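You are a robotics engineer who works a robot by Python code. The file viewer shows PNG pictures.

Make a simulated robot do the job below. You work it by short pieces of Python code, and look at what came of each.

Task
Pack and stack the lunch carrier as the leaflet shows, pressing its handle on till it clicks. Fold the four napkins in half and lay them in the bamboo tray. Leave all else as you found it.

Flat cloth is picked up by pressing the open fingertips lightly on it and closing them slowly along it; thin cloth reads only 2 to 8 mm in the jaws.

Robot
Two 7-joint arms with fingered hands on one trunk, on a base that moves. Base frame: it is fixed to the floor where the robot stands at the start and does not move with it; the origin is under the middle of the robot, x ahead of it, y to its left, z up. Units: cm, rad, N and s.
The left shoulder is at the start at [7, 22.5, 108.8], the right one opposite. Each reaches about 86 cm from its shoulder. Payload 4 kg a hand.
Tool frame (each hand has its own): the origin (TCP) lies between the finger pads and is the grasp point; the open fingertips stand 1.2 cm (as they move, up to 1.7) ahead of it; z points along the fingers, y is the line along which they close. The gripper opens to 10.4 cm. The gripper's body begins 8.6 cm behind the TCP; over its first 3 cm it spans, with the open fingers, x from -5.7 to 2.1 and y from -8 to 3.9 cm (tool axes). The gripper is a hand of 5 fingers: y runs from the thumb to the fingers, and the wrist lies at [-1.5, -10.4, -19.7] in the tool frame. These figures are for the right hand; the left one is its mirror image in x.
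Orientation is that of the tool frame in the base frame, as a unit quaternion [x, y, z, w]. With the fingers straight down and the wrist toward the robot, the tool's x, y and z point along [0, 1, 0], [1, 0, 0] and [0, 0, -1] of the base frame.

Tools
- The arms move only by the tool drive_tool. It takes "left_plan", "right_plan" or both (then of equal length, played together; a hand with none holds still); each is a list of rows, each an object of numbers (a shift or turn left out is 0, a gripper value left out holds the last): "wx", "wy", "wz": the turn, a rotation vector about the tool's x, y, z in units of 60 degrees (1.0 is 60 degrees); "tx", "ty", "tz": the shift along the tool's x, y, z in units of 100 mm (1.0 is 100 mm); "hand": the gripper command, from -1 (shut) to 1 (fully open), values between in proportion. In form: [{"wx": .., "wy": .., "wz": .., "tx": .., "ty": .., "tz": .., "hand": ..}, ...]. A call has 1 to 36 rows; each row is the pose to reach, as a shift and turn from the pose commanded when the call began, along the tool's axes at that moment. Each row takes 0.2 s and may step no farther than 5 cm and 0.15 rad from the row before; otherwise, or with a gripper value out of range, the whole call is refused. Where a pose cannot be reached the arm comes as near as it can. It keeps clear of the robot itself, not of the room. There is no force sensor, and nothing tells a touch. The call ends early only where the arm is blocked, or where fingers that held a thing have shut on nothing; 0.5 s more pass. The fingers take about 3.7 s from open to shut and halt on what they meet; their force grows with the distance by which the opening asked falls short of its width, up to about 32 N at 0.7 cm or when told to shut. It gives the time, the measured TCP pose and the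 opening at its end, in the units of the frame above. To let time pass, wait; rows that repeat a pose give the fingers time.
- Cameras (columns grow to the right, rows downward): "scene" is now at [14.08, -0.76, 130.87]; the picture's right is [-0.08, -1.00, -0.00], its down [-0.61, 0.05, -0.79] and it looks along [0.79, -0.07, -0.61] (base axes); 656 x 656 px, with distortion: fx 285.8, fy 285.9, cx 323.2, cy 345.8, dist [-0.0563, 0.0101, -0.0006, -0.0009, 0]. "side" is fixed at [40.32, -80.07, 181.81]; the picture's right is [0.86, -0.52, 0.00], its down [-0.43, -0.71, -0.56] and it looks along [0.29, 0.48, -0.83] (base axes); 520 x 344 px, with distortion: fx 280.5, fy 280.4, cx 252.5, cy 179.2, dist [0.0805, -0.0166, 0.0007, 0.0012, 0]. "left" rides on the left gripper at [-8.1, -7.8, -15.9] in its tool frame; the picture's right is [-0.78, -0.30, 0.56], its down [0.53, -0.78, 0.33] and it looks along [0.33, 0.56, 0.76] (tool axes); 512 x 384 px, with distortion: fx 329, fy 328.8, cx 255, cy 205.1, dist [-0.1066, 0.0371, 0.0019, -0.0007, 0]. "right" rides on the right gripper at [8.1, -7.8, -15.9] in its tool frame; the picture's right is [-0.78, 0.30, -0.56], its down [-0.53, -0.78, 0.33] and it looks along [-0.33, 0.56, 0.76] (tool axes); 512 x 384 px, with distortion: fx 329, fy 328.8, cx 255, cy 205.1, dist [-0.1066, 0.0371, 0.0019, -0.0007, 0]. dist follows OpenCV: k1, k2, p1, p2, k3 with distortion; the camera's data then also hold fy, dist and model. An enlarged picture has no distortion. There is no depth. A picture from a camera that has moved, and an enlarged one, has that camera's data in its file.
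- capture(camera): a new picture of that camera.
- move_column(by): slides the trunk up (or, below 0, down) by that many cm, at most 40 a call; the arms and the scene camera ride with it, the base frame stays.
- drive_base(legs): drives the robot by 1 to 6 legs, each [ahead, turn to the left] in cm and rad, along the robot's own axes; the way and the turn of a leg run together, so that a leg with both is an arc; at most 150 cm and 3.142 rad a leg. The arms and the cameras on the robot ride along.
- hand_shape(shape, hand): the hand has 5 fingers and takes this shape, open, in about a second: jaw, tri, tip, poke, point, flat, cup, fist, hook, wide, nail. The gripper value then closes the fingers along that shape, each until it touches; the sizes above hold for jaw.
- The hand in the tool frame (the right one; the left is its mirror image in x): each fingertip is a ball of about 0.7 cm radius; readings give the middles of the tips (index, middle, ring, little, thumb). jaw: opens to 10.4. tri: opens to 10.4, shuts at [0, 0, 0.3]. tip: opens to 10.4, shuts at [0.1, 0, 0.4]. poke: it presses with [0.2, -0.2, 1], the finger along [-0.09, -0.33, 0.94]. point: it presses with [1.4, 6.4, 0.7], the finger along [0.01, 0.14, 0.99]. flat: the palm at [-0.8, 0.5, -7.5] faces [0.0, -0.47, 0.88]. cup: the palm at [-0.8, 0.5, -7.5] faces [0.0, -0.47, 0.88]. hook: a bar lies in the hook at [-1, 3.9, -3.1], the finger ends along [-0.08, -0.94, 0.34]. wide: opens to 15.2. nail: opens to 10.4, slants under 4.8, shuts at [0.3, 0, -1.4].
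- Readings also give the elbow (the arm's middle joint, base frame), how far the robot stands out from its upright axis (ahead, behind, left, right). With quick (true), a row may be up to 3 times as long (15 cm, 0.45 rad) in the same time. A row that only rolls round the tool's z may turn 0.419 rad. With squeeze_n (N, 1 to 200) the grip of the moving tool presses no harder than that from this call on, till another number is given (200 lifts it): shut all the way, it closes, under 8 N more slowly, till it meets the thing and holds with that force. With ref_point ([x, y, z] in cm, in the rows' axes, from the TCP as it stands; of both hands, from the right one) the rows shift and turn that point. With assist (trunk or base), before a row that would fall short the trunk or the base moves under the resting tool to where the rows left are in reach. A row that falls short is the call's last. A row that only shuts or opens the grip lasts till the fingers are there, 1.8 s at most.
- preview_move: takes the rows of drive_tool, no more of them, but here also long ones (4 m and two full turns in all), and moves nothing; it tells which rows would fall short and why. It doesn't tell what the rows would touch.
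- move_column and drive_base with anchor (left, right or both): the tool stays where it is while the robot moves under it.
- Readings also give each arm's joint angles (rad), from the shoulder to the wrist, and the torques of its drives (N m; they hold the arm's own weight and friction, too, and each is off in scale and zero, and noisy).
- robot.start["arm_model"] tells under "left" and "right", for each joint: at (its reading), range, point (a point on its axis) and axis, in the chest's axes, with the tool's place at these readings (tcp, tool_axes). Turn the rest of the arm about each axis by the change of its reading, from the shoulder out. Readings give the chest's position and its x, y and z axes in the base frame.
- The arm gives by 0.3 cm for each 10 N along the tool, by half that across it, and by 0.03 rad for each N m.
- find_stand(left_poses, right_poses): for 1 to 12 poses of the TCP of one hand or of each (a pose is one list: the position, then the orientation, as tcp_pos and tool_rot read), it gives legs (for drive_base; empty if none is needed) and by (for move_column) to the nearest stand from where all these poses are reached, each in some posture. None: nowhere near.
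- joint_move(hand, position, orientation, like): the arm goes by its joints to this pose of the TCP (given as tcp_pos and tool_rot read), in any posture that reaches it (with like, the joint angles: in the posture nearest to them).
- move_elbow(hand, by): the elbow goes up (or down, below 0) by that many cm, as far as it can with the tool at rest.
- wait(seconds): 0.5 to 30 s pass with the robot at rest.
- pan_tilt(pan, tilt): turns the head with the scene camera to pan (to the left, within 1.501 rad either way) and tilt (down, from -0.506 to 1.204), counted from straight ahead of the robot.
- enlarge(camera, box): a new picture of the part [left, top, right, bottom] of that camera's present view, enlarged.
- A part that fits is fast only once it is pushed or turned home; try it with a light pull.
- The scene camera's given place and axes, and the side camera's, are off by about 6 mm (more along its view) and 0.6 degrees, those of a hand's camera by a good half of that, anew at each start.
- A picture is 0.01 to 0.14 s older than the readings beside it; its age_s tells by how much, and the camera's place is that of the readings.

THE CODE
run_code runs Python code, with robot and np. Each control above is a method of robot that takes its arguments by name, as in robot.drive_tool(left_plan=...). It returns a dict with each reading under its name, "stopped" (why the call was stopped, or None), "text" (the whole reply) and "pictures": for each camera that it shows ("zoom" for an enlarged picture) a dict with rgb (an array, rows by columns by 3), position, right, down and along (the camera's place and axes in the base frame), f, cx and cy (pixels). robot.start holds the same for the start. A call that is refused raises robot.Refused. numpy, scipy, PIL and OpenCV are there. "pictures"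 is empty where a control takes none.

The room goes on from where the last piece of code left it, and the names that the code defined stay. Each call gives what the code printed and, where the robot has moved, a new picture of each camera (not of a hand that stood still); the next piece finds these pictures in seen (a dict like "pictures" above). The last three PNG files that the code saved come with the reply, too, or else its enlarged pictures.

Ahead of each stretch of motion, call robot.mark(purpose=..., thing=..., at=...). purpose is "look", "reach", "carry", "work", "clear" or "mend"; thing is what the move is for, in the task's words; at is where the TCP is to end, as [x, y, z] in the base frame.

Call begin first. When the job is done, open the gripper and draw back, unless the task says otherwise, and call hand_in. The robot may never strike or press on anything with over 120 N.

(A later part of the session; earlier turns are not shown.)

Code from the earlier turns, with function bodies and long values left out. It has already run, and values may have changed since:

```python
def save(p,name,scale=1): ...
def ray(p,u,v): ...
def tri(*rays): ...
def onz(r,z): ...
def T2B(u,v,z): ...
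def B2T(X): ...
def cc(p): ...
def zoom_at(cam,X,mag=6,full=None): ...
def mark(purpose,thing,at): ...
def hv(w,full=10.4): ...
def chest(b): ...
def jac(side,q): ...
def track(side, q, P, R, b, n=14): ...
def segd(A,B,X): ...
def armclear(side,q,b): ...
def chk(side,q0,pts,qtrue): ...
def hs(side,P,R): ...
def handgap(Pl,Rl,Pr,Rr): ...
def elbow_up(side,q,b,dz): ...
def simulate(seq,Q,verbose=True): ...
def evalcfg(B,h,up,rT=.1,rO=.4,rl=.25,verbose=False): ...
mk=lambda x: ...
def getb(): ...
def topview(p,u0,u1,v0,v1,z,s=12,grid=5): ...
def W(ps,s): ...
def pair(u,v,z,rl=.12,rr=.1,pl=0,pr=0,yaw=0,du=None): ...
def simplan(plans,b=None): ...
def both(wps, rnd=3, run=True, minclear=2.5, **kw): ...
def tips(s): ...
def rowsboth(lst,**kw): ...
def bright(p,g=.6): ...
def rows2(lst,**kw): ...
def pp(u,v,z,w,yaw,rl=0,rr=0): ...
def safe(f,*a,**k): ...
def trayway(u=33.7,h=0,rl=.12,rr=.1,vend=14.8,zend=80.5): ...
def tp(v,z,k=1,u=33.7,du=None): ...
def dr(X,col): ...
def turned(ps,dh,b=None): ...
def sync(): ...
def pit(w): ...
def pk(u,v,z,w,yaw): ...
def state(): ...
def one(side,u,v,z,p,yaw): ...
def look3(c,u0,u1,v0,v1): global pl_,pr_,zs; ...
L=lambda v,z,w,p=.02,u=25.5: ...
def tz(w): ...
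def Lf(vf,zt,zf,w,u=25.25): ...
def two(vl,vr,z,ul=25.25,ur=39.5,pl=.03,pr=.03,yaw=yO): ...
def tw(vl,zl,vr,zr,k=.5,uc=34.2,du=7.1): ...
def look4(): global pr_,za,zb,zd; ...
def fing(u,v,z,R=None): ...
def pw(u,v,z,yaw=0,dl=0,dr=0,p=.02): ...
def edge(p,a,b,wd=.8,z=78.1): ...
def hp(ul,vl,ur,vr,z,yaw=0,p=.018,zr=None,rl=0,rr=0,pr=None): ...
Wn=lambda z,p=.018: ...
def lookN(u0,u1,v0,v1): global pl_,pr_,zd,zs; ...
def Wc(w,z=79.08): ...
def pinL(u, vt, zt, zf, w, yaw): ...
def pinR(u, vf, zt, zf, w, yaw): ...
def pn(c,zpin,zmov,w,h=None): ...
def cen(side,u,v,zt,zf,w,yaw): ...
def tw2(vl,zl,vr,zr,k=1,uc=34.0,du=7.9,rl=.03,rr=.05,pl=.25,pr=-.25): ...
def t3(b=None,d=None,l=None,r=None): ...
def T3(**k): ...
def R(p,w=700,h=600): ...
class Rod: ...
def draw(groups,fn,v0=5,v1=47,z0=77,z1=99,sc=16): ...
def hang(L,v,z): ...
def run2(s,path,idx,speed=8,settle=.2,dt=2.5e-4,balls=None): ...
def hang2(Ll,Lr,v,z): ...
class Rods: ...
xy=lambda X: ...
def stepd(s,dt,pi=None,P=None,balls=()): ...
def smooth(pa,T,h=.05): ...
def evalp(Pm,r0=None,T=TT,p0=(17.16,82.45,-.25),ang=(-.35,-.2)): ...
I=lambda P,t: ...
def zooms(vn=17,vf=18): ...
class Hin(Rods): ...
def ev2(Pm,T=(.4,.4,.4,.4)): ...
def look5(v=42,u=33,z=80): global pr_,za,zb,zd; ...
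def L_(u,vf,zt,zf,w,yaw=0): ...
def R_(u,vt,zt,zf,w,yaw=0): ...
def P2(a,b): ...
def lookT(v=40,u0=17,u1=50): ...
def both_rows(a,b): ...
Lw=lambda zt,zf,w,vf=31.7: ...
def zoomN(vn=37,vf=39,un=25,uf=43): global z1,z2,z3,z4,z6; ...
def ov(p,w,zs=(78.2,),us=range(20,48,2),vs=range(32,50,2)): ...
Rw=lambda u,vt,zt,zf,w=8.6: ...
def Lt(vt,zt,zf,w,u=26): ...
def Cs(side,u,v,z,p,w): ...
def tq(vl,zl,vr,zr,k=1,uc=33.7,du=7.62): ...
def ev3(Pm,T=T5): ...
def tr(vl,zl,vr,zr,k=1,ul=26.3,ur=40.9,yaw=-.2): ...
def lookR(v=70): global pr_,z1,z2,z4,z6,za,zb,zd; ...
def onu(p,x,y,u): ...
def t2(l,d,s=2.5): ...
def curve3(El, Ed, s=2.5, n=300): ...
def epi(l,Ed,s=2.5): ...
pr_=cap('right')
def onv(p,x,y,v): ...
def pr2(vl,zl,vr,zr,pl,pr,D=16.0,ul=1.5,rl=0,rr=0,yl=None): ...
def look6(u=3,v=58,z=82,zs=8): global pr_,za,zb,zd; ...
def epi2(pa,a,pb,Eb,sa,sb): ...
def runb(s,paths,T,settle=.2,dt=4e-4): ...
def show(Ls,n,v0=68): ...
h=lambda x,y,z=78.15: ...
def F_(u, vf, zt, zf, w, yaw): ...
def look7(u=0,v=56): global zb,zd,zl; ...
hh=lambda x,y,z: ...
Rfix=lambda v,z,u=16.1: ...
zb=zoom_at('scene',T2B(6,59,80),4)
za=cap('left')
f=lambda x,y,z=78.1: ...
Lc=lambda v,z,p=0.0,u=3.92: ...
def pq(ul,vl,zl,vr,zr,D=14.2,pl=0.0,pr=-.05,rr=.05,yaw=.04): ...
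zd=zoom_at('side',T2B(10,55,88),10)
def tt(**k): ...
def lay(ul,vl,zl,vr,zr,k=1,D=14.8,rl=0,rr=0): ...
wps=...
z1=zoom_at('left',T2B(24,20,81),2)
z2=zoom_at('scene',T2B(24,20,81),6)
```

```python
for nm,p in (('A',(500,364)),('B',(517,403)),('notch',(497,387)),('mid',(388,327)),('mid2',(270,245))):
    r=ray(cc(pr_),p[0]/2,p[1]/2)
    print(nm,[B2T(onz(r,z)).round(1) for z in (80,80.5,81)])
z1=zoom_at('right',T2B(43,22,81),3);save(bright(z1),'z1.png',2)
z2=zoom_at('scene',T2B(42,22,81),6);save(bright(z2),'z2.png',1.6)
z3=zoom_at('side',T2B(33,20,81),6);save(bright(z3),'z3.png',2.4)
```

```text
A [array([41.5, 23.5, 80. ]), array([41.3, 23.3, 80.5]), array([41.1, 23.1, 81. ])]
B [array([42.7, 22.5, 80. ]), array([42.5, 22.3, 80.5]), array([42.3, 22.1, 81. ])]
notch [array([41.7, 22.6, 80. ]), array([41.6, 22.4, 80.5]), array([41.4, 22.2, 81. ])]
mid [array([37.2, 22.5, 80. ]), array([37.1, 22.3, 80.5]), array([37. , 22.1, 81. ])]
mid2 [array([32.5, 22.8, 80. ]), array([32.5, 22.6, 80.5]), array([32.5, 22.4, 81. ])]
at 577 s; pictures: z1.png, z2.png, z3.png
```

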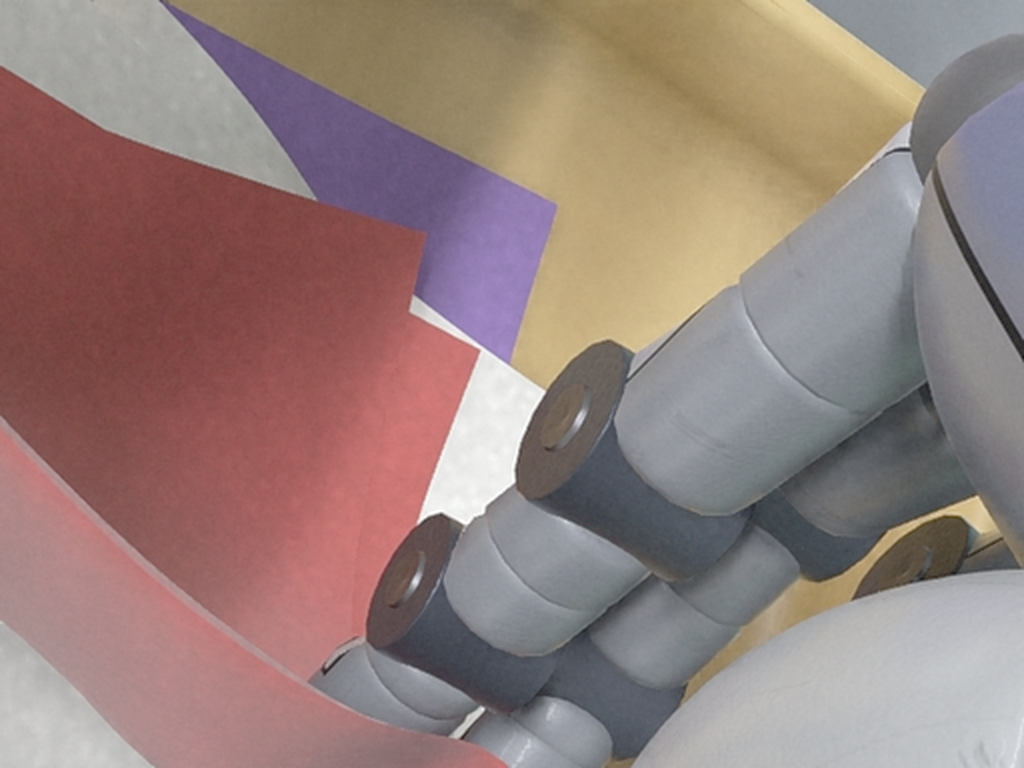

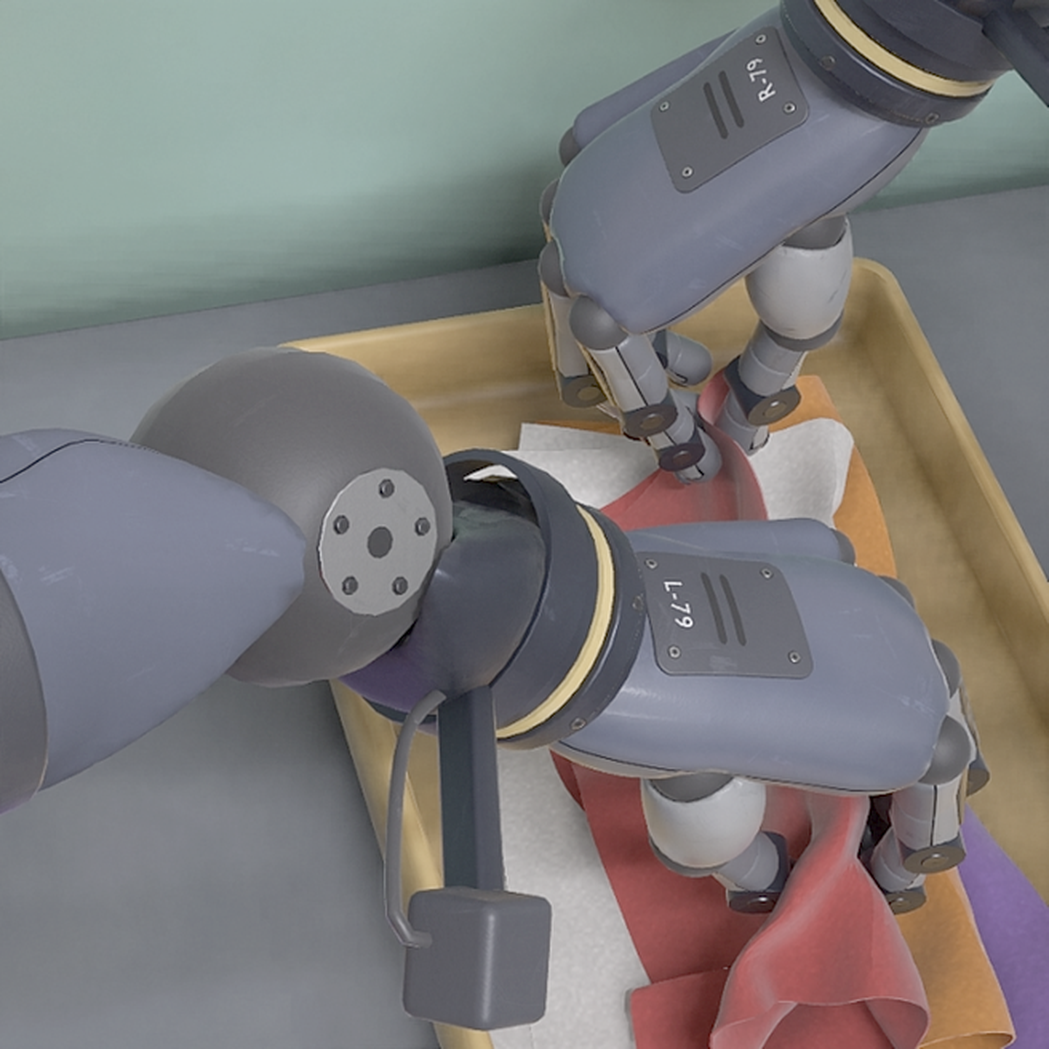

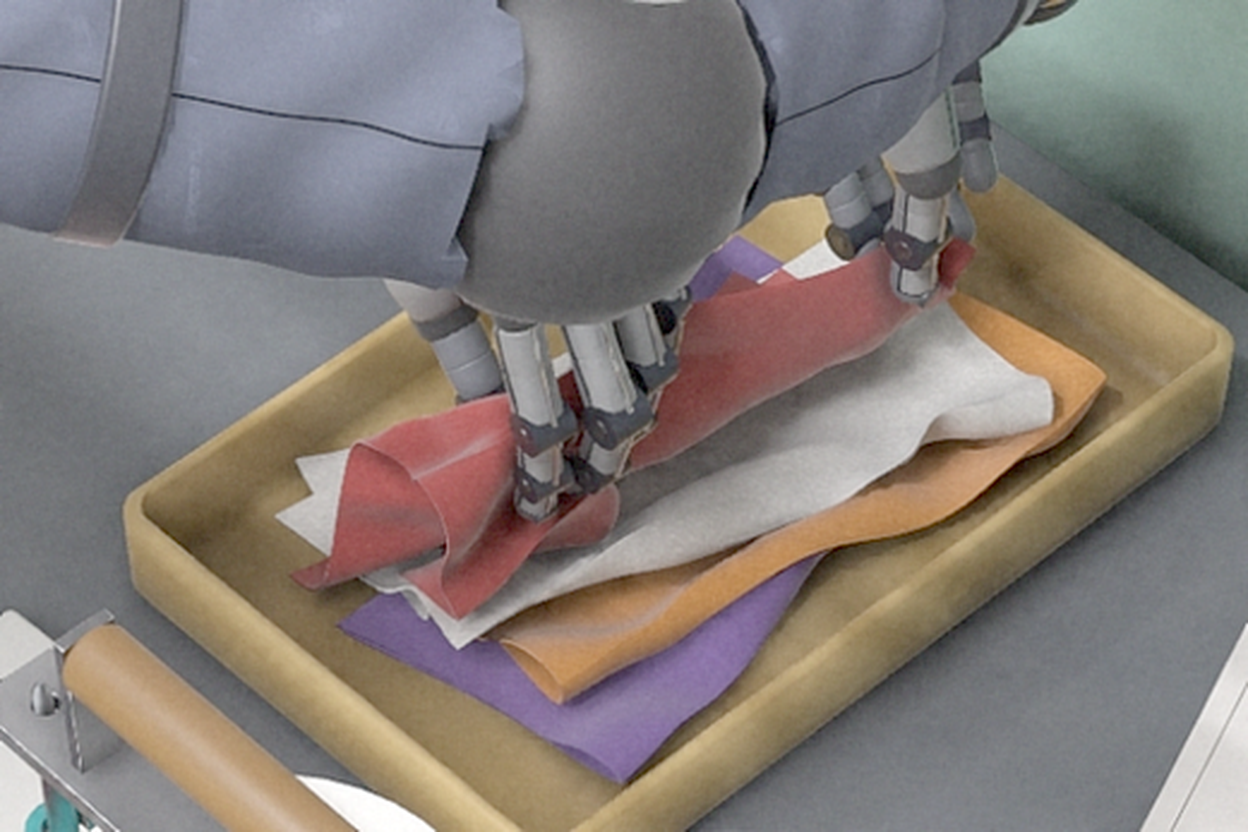

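```python
wp=[(lay(26.9,16.2,83.7,15.0,83.8,1,15.1),-1,0.7)]
r=both(wp,run=False)
print(r if not isinstance(r,dict) else r.get('text'))
```

```text
  sim left clear 31.3 margin (0.19, 2) j6min 0.59 err 0.0 q [ 0.94 -0.21 -1.5   0.93  1.53 -0.59 -0.76]
  sim right clear 7.5 margin (0.85, 6) j6min 1.14 err 0.0 q [ 1.16  0.66 -1.49  0.94  1.82 -1.16 -1.42]
  hand gap 7.0
5 rows; every row is in reach
left fingertips at the last pose, as now bent (base frame): [[86.9, -3.4, 83.5], [88.6, -2.9, 83.6], [90.1, -2.2, 83.7], [91.6, -1.7, 85.0], [87.2, -1.9, 83.5]]
right fingertips at the last pose, as now bent (base frame): [[101.7, 0.4, 83.1], [103.3, 0.5, 83.3], [104.9, 0.6, 83.7], [106.3, 1.4, 84.9], [102.5, -0.7, 83.6]]
True
at 577 s; pictures: scene, side
```

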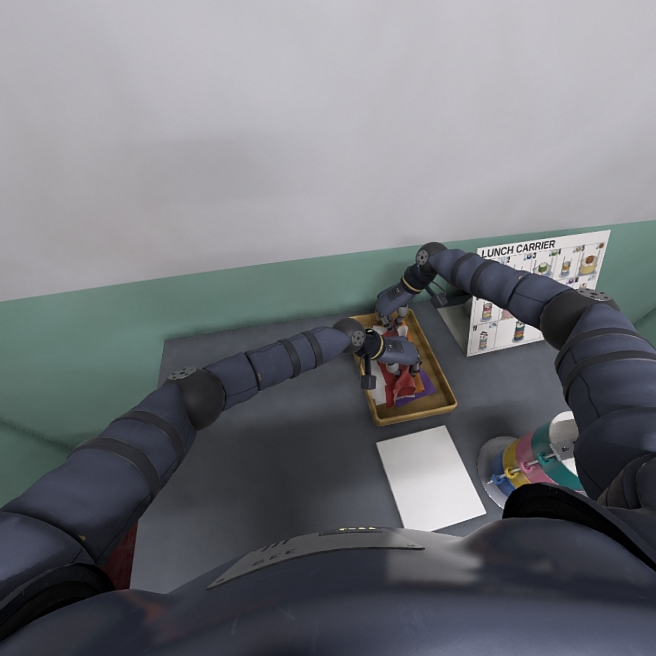

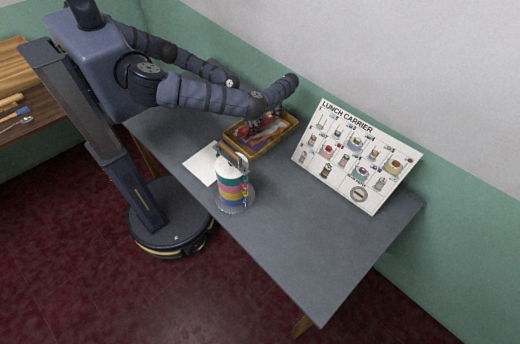

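```python
mark('carry','red napkin',T2B(26.9,16.2,83.7))
safe(both,wp,squeeze_n=12)
state();look4();save(bright(pr_),'r.png',2)
save(bright(zb),'b.png',1.6);save(bright(zd),'d.png',2);save(bright(za),'l.png',2)
```

```text
sim left clear 31.3 margin (0.19, 2) j6min 0.59 err 0.0 q [ 0.94 -0.21 -1.5   0.93  1.53 -0.59 -0.76]
  sim right clear 7.5 margin (0.85, 6) j6min 1.14 err 0.0 q [ 1.16  0.66 -1.49  0.94  1.82 -1.16 -1.42]
  hand gap 7.0
left t 577.9 at [87.31 -2.11 83.62] err [ 0.028 -0.077 -0.08 ] rot err [0.002 0.008 0.001] open 0.57 q [0.937, -0.213, -1.494, 0.918, 1.529, -0.597, -0.757] chest z 126.36
right t 577.9 at [102.35   0.09  83.66] err [ 0.111  0.055 -0.14 ] rot err [ 0.003 -0.003  0.003] open 0.0 q [1.157, 0.654, -1.478, 0.935, 1.813, -1.155, -1.422] chest z 126.36
left open 0.57 tcp [26.91 16.12 83.62] tips [[26.34, 14.99, 83.53], [28.0, 15.06, 83.55], [26.73, 16.37, 83.41]] tq [11.04 -7.92  3.58 -1.31  0.88  0.09  0.18]
right open 0.0 tcp [42.07 15.03 83.66] tips [[41.61, 15.41, 82.96], [43.19, 15.18, 83.18], [42.12, 14.17, 83.42]] tq [ 9.15  1.46  1.88 -2.56  0.37 -0.14 -0.01]
at 578 s; pictures: scene, right, left, side, b.png, d.png, l.png
```

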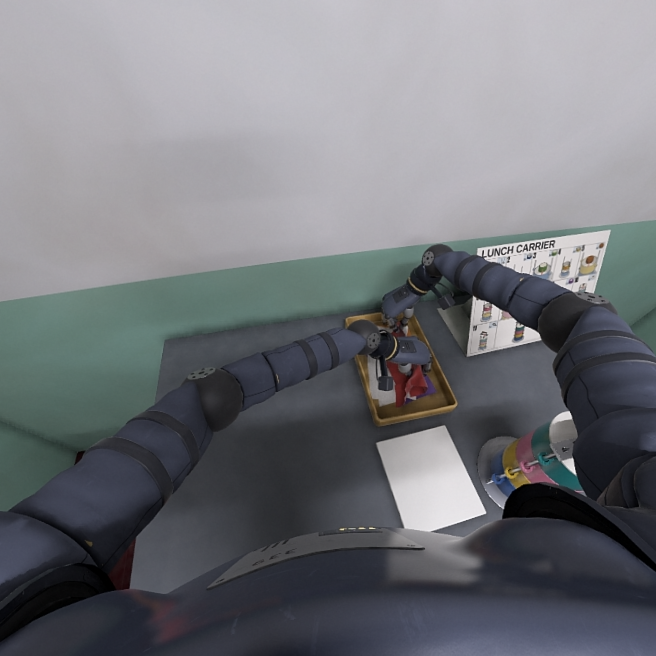

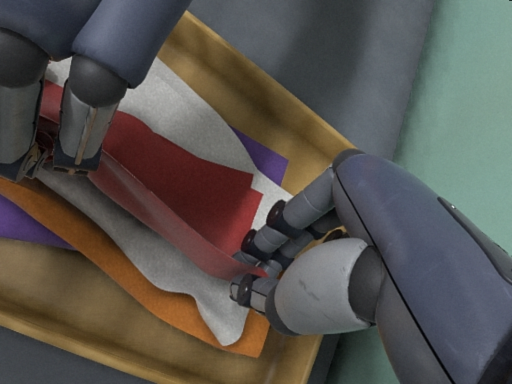

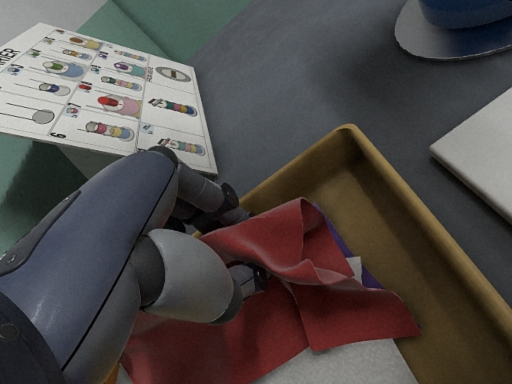

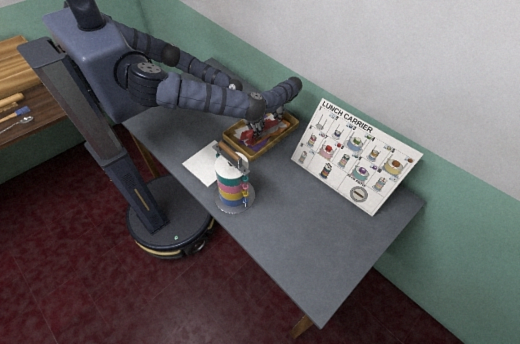

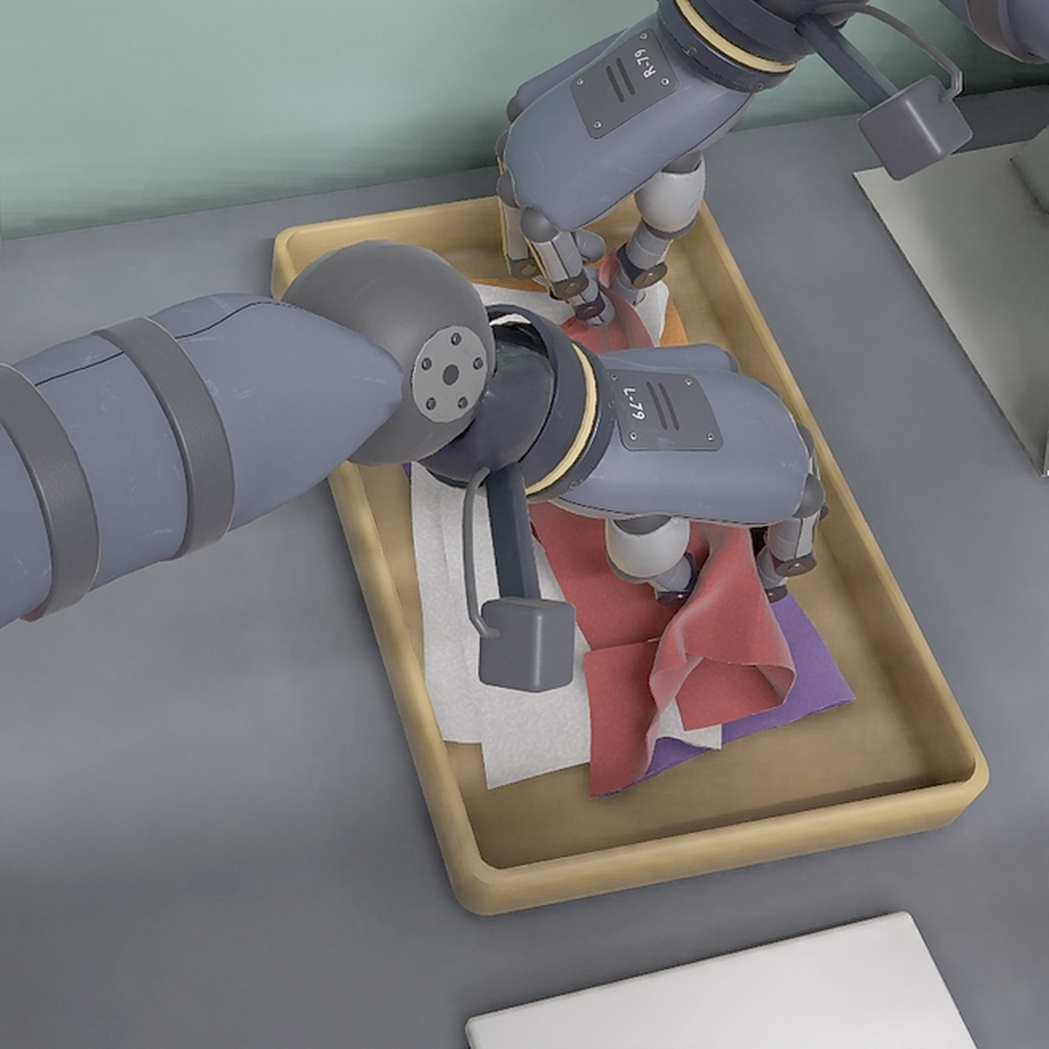

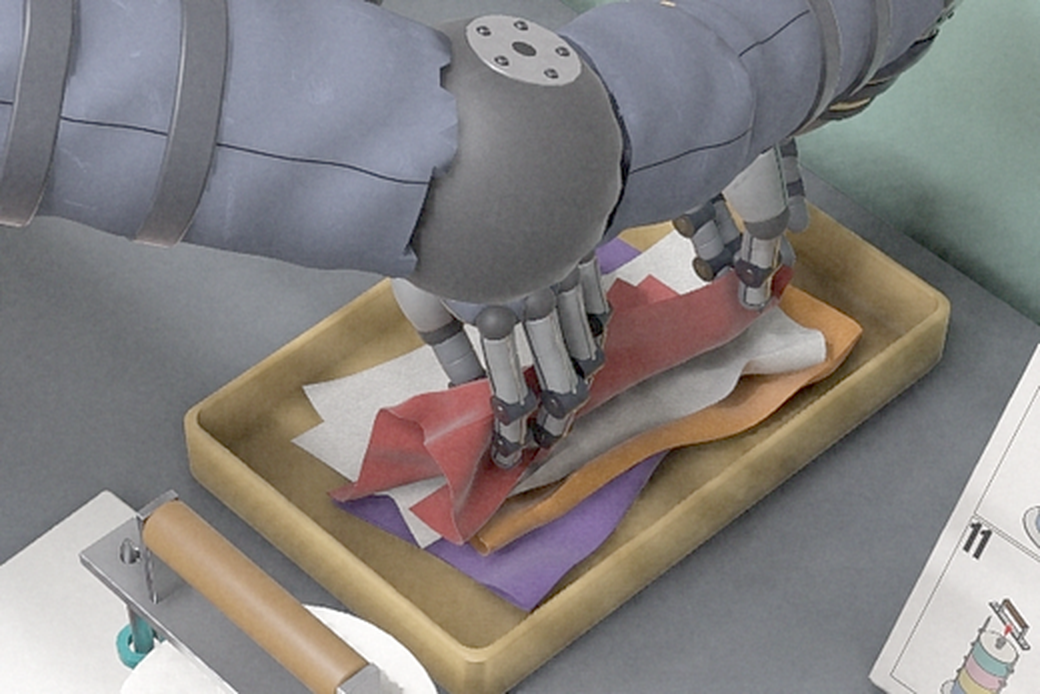

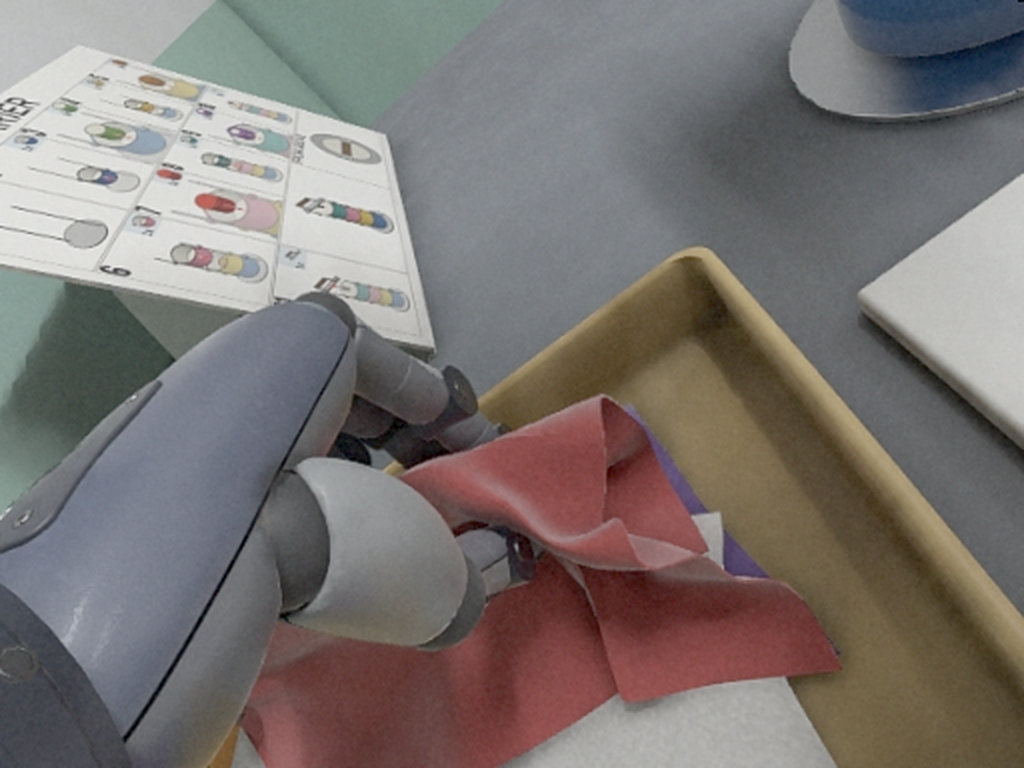

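```python
print('top near',T3(b=(592,795),l=(842,670),d=(328,493)))
print('pleat',T3(b=(584,651),l=(625,702)))
print('bottom corner',T3(b=(686,730),l=(708,551),d=(409,511)))
print('bottom bend',T3(b=(786,700),l=(645,428),d=(460,543)))
print('arch top',T3(b=(790,668),l=(605,396),d=(450,490)))
print('gusset',T3(b=(652,675),l=(634,566),d=(378,412)))
print('white top',T3(b=(488,788),d=(292,440)),'white bottom',T3(b=(442,741),d=(304,386)),'white fold',T3(b=(721,749),l=(722,513),d=(424,547)))
for nm,p in (('A',(252,174)),('B',(263,194))):
    r=ray(cc(pr_),p[0],p[1])
    print(nm,[B2T(onz(r,z)).round(1) for z in (80,80.5,81)])
z1=zoom_at('left',T2B(24,18,81),2);save(bright(z1),'z1.png',2)
z2=zoom_at('scene',T2B(24,19,81),6);save(bright(z2),'z2.png',1.6)
z3=zoom_at('side',T2B(30,19,81),6);save(bright(z3),'z3.png',2.4)
```

```text
top near (array([21.07, 21.99, 78.81]), [0.0, 0.01, 0.01])
pleat (array([26.22, 21.03, 81.03]), [0.05, 0.05])
bottom corner (array([22.59, 17.72, 79.91]), [0.03, 0.06, 0.05])
bottom bend (array([22.36, 13.77, 81.35]), [0.24, 0.23, 0.2])
arch top (array([22.41, 14.53, 84.32]), [0.21, 0.18, 0.15])
gusset (array([23.11, 20.08, 84.69]), [0.06, 0.24, 0.24])
white top (array([22.21, 25.94, 78.6 ]), [0.01, 0.01]) white bottom (array([24.23, 27.43, 79.67]), [0.13, 0.13]) white fold (array([21.96, 16.2 , 78.96]), [0.05, 0.1, 0.07])
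A [array([40.8, 22. , 80. ]), array([40.6, 21.7, 80.5]), array([40.5, 21.5, 81. ])]
B [array([42.2, 21.1, 80. ]), array([42. , 20.9, 80.5]), array([41.8, 20.7, 81. ])]
at 578 s; pictures: z1.png, z2.png, z3.png
```

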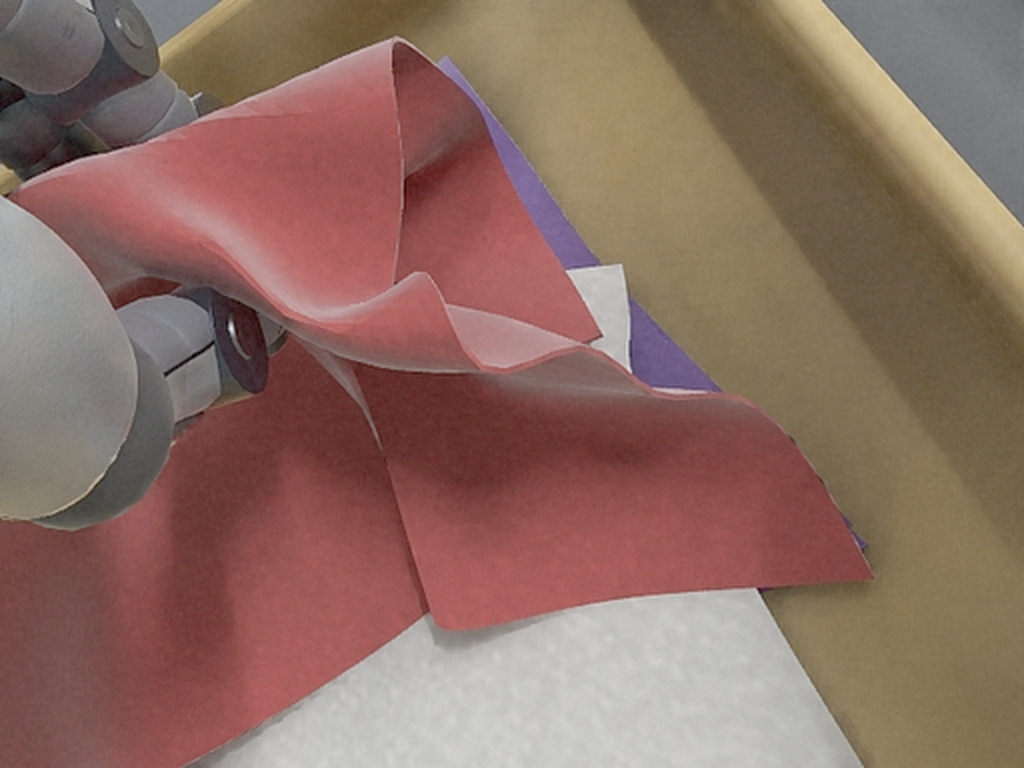

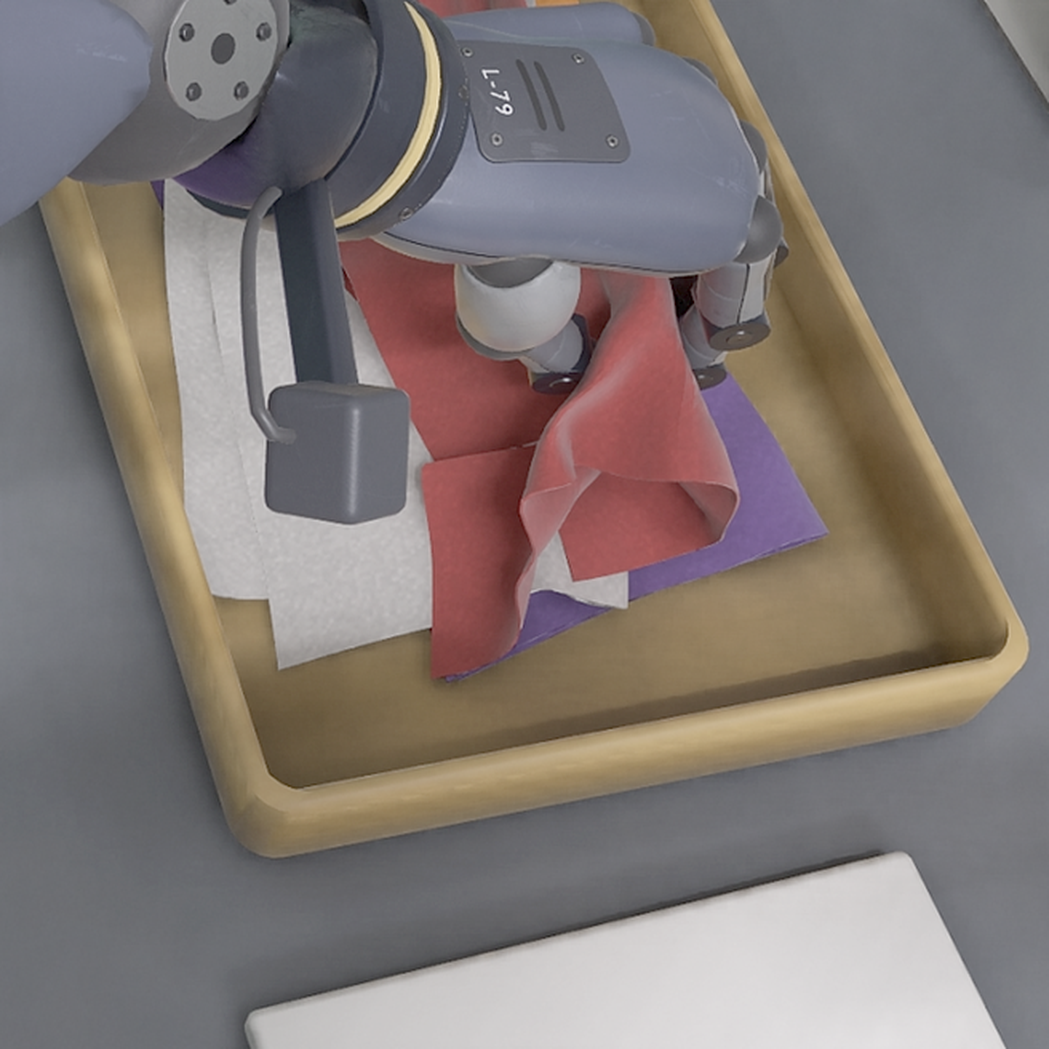

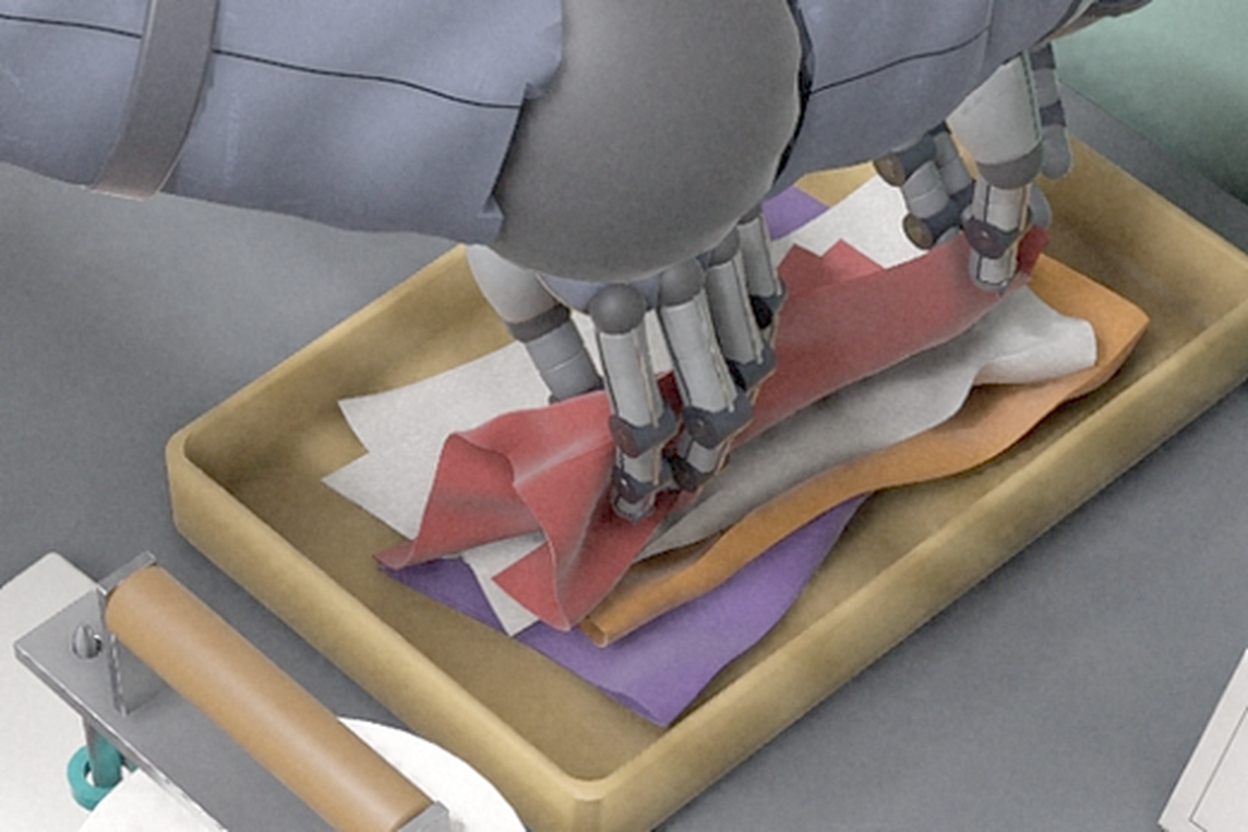

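```python
def poly(pic,sc,pts): 
    return [ray(cc(pic),x/sc,y/sc) for x,y in pts]
E1=[(603,337),(540,220),(480,108),(440,62),(398,40),(402,110),(403,180),(396,285),(410,274),(425,272),(445,305),(480,370),(520,365),(585,345),(650,392),(700,396),(750,400),(810,465),(872,577)]
E2=[(574,581),(650,562),(722,540),(735,515),(738,490),(690,480),(640,477),(600,470),(578,470),(550,483),(523,500),(530,530),(535,555),(520,590),(525,615),(515,645),(475,667),(435,680)]
E3=[(494,578),(530,606),(565,630),(557,590),(555,540),(535,510),(515,485),(510,460),(480,447),(455,434),(443,455),(437,490),(425,520),(410,565),(390,568),(372,556)]
def dens(P,n=12):
    P=np.array(P,float);return np.vstack([np.linspace(P[i],P[i+1],n,endpoint=False) for i in range(len(P)-1)]+[P[-1:]])
R1=poly(z1,2,dens(E1,6));R2=poly(z2,1.6,dens(E2,6));R3=poly(z3,2.4,dens(E3,6))
def match(Ra,Rb):
    n,m=len(Ra),len(Rb);C=np.zeros((n,m));X=np.zeros((n,m,3))
    for i in range(n):
        for j in range(m):
            x,e=tri(Ra[i],Rb[j]);X[i,j]=B2T(x);C[i,j]=sum(e)
    D=np.full((n,m),1e9);D[0,0]=0;P={}
    for i in range(n):
        for j in range(m):
            if i==j==0: continue
            c=[(D[a,b]+C[i,j]+0.3*np.linalg.norm(X[i,j]-X[a,b]),(a,b)) for a,b in((i-1,j),(i,j-1),(i-1,j-1)) if a>=0 and b>=0]
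            D[i,j],P[i,j]=min(c)
    k=(n-1,m-1);path=[k]
    while k!=(0,0): k=P[k];path.append(k)
    return np.array([X[k] for k in path[::-1]]),np.array([C[k] for k in path[::-1]])
for Ra,Rb in((R2,R3),(R1,R3)):
    X,C=match(Ra,Rb);Xs=X[::6];s=np.r_[0,np.cumsum(np.linalg.norm(np.diff(Xs,axis=0),axis=1))]
    print('---');
    for a,b,c in zip(s,Xs,C[::6]): print(round(a,1),b.round(1),round(c,2))
```

```text
---
0.0 [22.6 17.8 80. ] 0.12
1.7 [22.5 16.1 80.3] 0.02
3.2 [22.7 14.6 80.2] 0.02
5.4 [22.3 14.2 82.3] 0.0
6.7 [22.4 14.4 83.7] 0.02
7.6 [22.8 15.  84.2] 0.06
8.9 [23.1 16.3 84.4] 0.0
10.0 [23.3 17.3 84.6] 0.0
10.9 [23.7 17.9 84.3] 0.06
11.8 [23.6 18.7 84.6] 0.0
12.6 [23.3 19.5 84.7] 0.02
13.3 [23.1 20.1 84.4] 0.04
14.2 [22.5 20.  83.7] 0.02
15.0 [22.1 19.8 82.9] 0.06
16.3 [21.7 20.  81.7] 0.02
17.1 [21.3 19.9 81. ] 0.02
18.3 [21.  20.2 79.9] 0.04
19.6 [21.  21.1 79. ] 0.0
20.5 [21.  22.  78.9] 0.06
---
0.0 [22.6 17.7 80. ] 0.12
1.7 [22.5 16.1 80.4] 0.04
3.4 [22.5 14.4 80.6] 0.02
5.2 [22.3 14.2 82.4] 0.02
6.6 [22.3 14.3 83.8] 0.04
7.2 [22.6 14.6 84.2] 0.06
8.3 [23.1 15.5 83.9] 0.0
9.4 [23.2 16.6 84.2] 0.0
10.5 [23.5 17.5 84.4] 0.02
11.3 [23.7 18.4 84.6] 0.02
11.8 [23.4 18.6 84.9] 0.02
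12.3 [23.1 18.9 85.1] 0.0
12.8 [23.1 19.5 85. ] 0.02
13.6 [23.  20.  84.5] 0.04
14.2 [22.6 20.  84.1] 0.02
15.3 [22.1 19.7 83.1] 0.0
16.6 [21.8 20.  81.9] 0.02
17.4 [21.4 20.  81.2] 0.06
18.5 [21.  20.  80.1] 0.08
19.7 [20.9 20.8 79.3] 0.0
21.0 [21.1 22.  78.8] 0.02
at 578 s; pictures: none, as the robot has not moved
```

```python
p0=lay(26.9,16.2,83.7,15.0,83.8,1,15.1)
def zl(t): return {'left':(p0['left'][0]+t*np.array([-3.0,0.5,0.5]),p0['left'][1]),'right':p0['right']}
mark('mend','red napkin',T2B(23.9,16.7,84.2))
lst=[(zl(0),(hv(1.5),-1))]*3+[(zl(t),(hv(1.5),-1)) for t in np.linspace(0,1,9)[1:]]
safe(rows2,lst,squeeze_n=12)
state();look4()
```

```text
left t 581.1 at [84.3  -2.26 84.16] err [ 0.056 -0.069 -0.04 ] rot err [0.002 0.005 0.004] open 1.38 q [0.942, -0.15, -1.559, 1.096, 1.384, -0.559, -0.536] chest z 126.36
right t 581.1 at [102.36   0.11  83.69] err [ 0.121  0.075 -0.11 ] rot err [ 0.001 -0.004  0.001] open 0.0 q [1.159, 0.654, -1.48, 0.935, 1.813, -1.155, -1.422] chest z 126.36
left open 1.38 tcp [23.94 16.62 84.16] tips [[23.28, 15.13, 84.13], [25.02, 15.11, 84.11], [23.93, 18.0, 83.47]] tq [10.33 -6.14  4.44 -1.44  0.55  0.31  0.  ]
right open 0.0 tcp [42.09 15.05 83.69] tips [[41.62, 15.42, 82.99], [43.2, 15.19, 83.21], [42.13, 14.19, 83.45]] tq [ 8.54  1.86  1.75 -2.59  0.51 -0.38  0.02]
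at 581 s; pictures: scene, left, side, l.png, b.png, d.png
```

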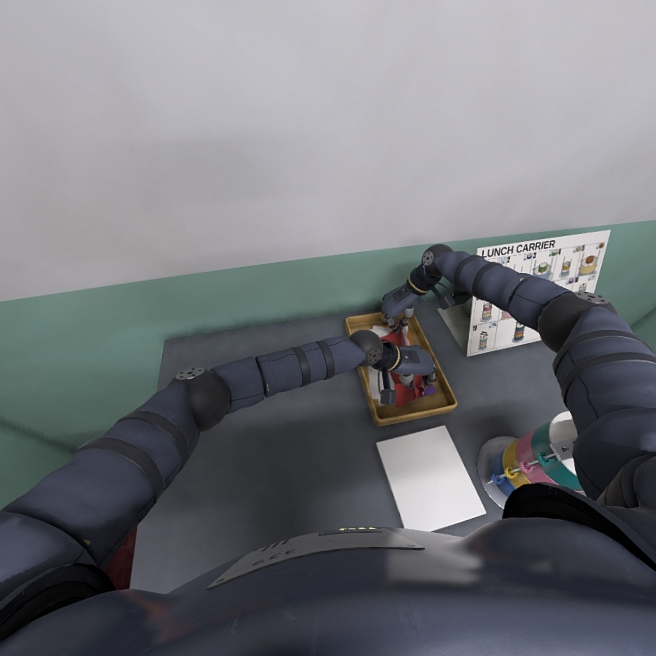

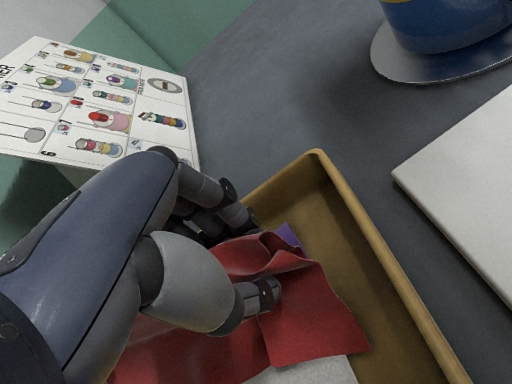

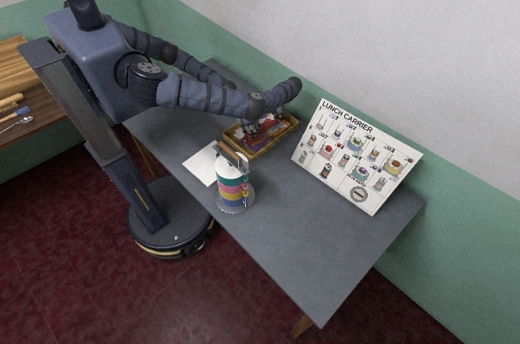

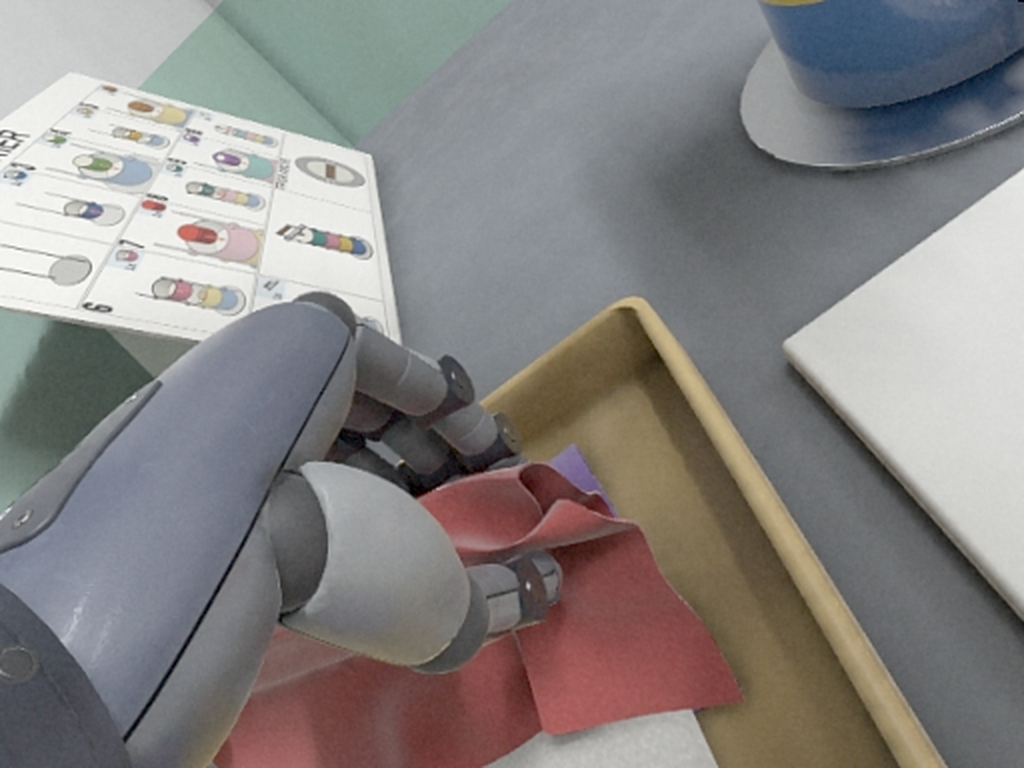

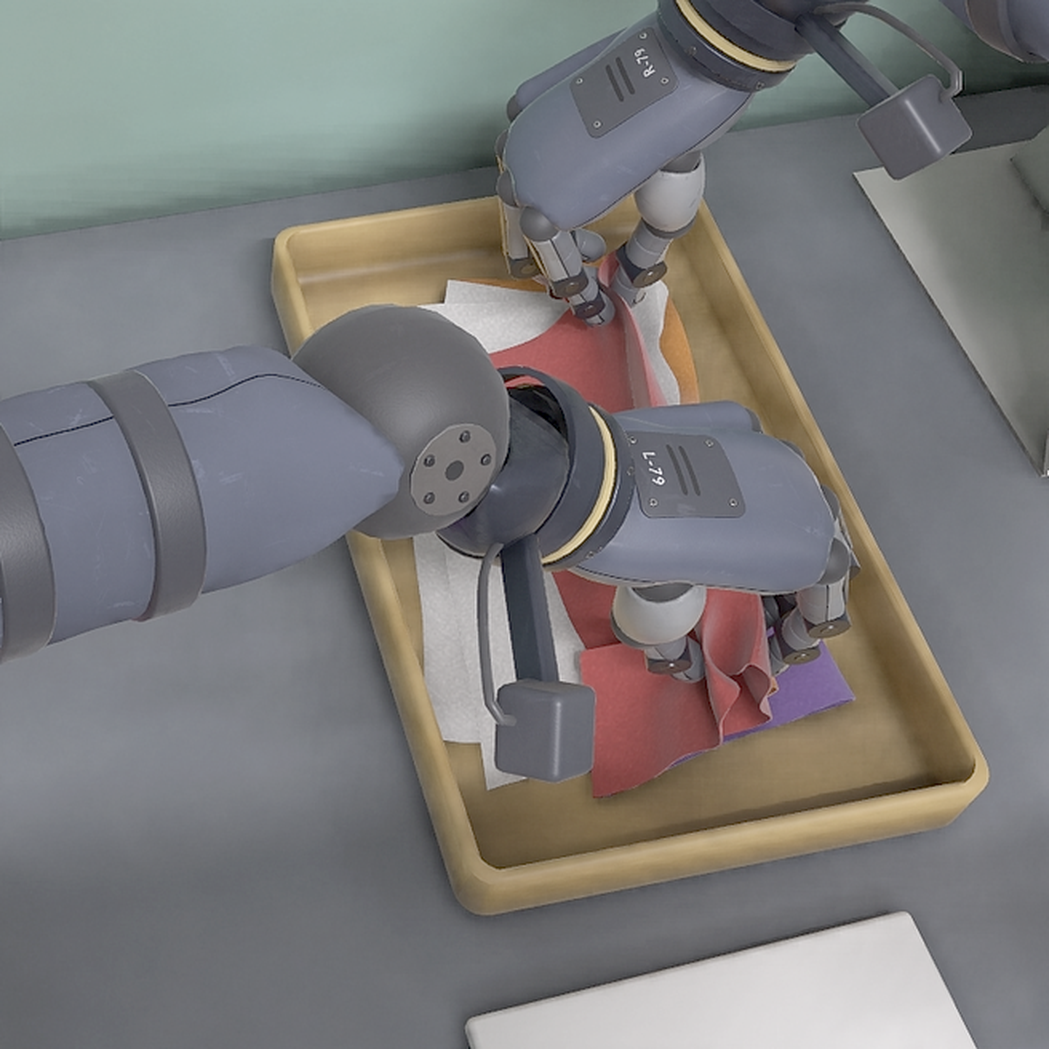

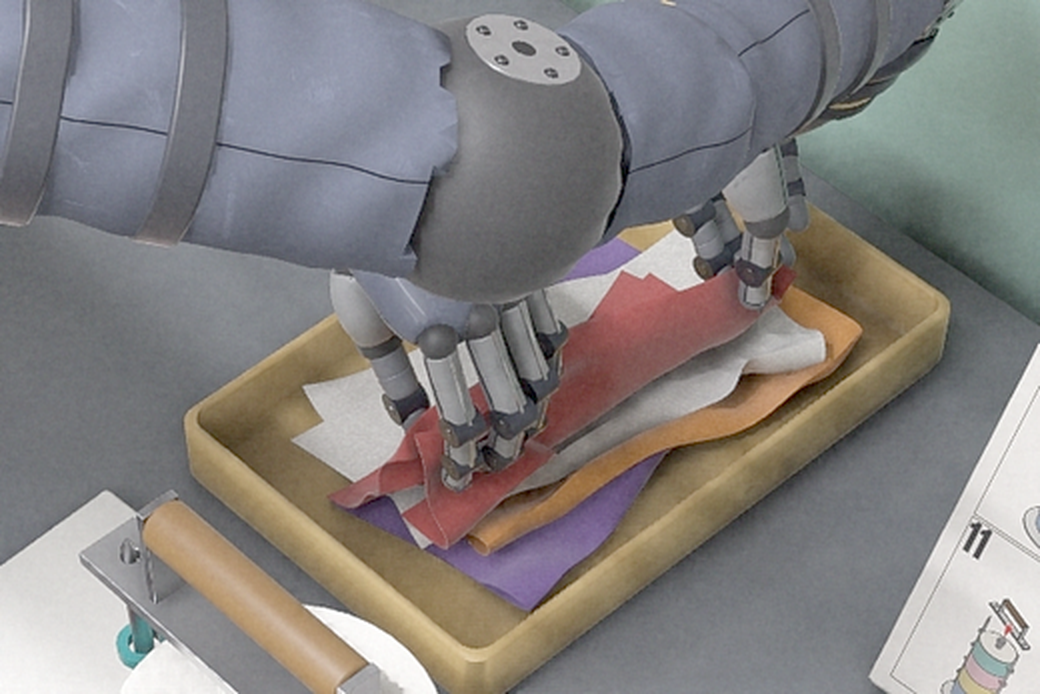

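```python
z1=zoom_at('left',T2B(23,17.5,82.5),3);save(bright(z1),'z1.png',2)
z2=zoom_at('scene',T2B(23,17.5,82),6);im=bright(z2);save(im,'z2.png',1.6)
z3=zoom_at('side',T2B(25,18,82),6);save(bright(z3),'z3.png',2.4)
```

```text
at 586 s; pictures: z1.png, z2.png, z3.png
```

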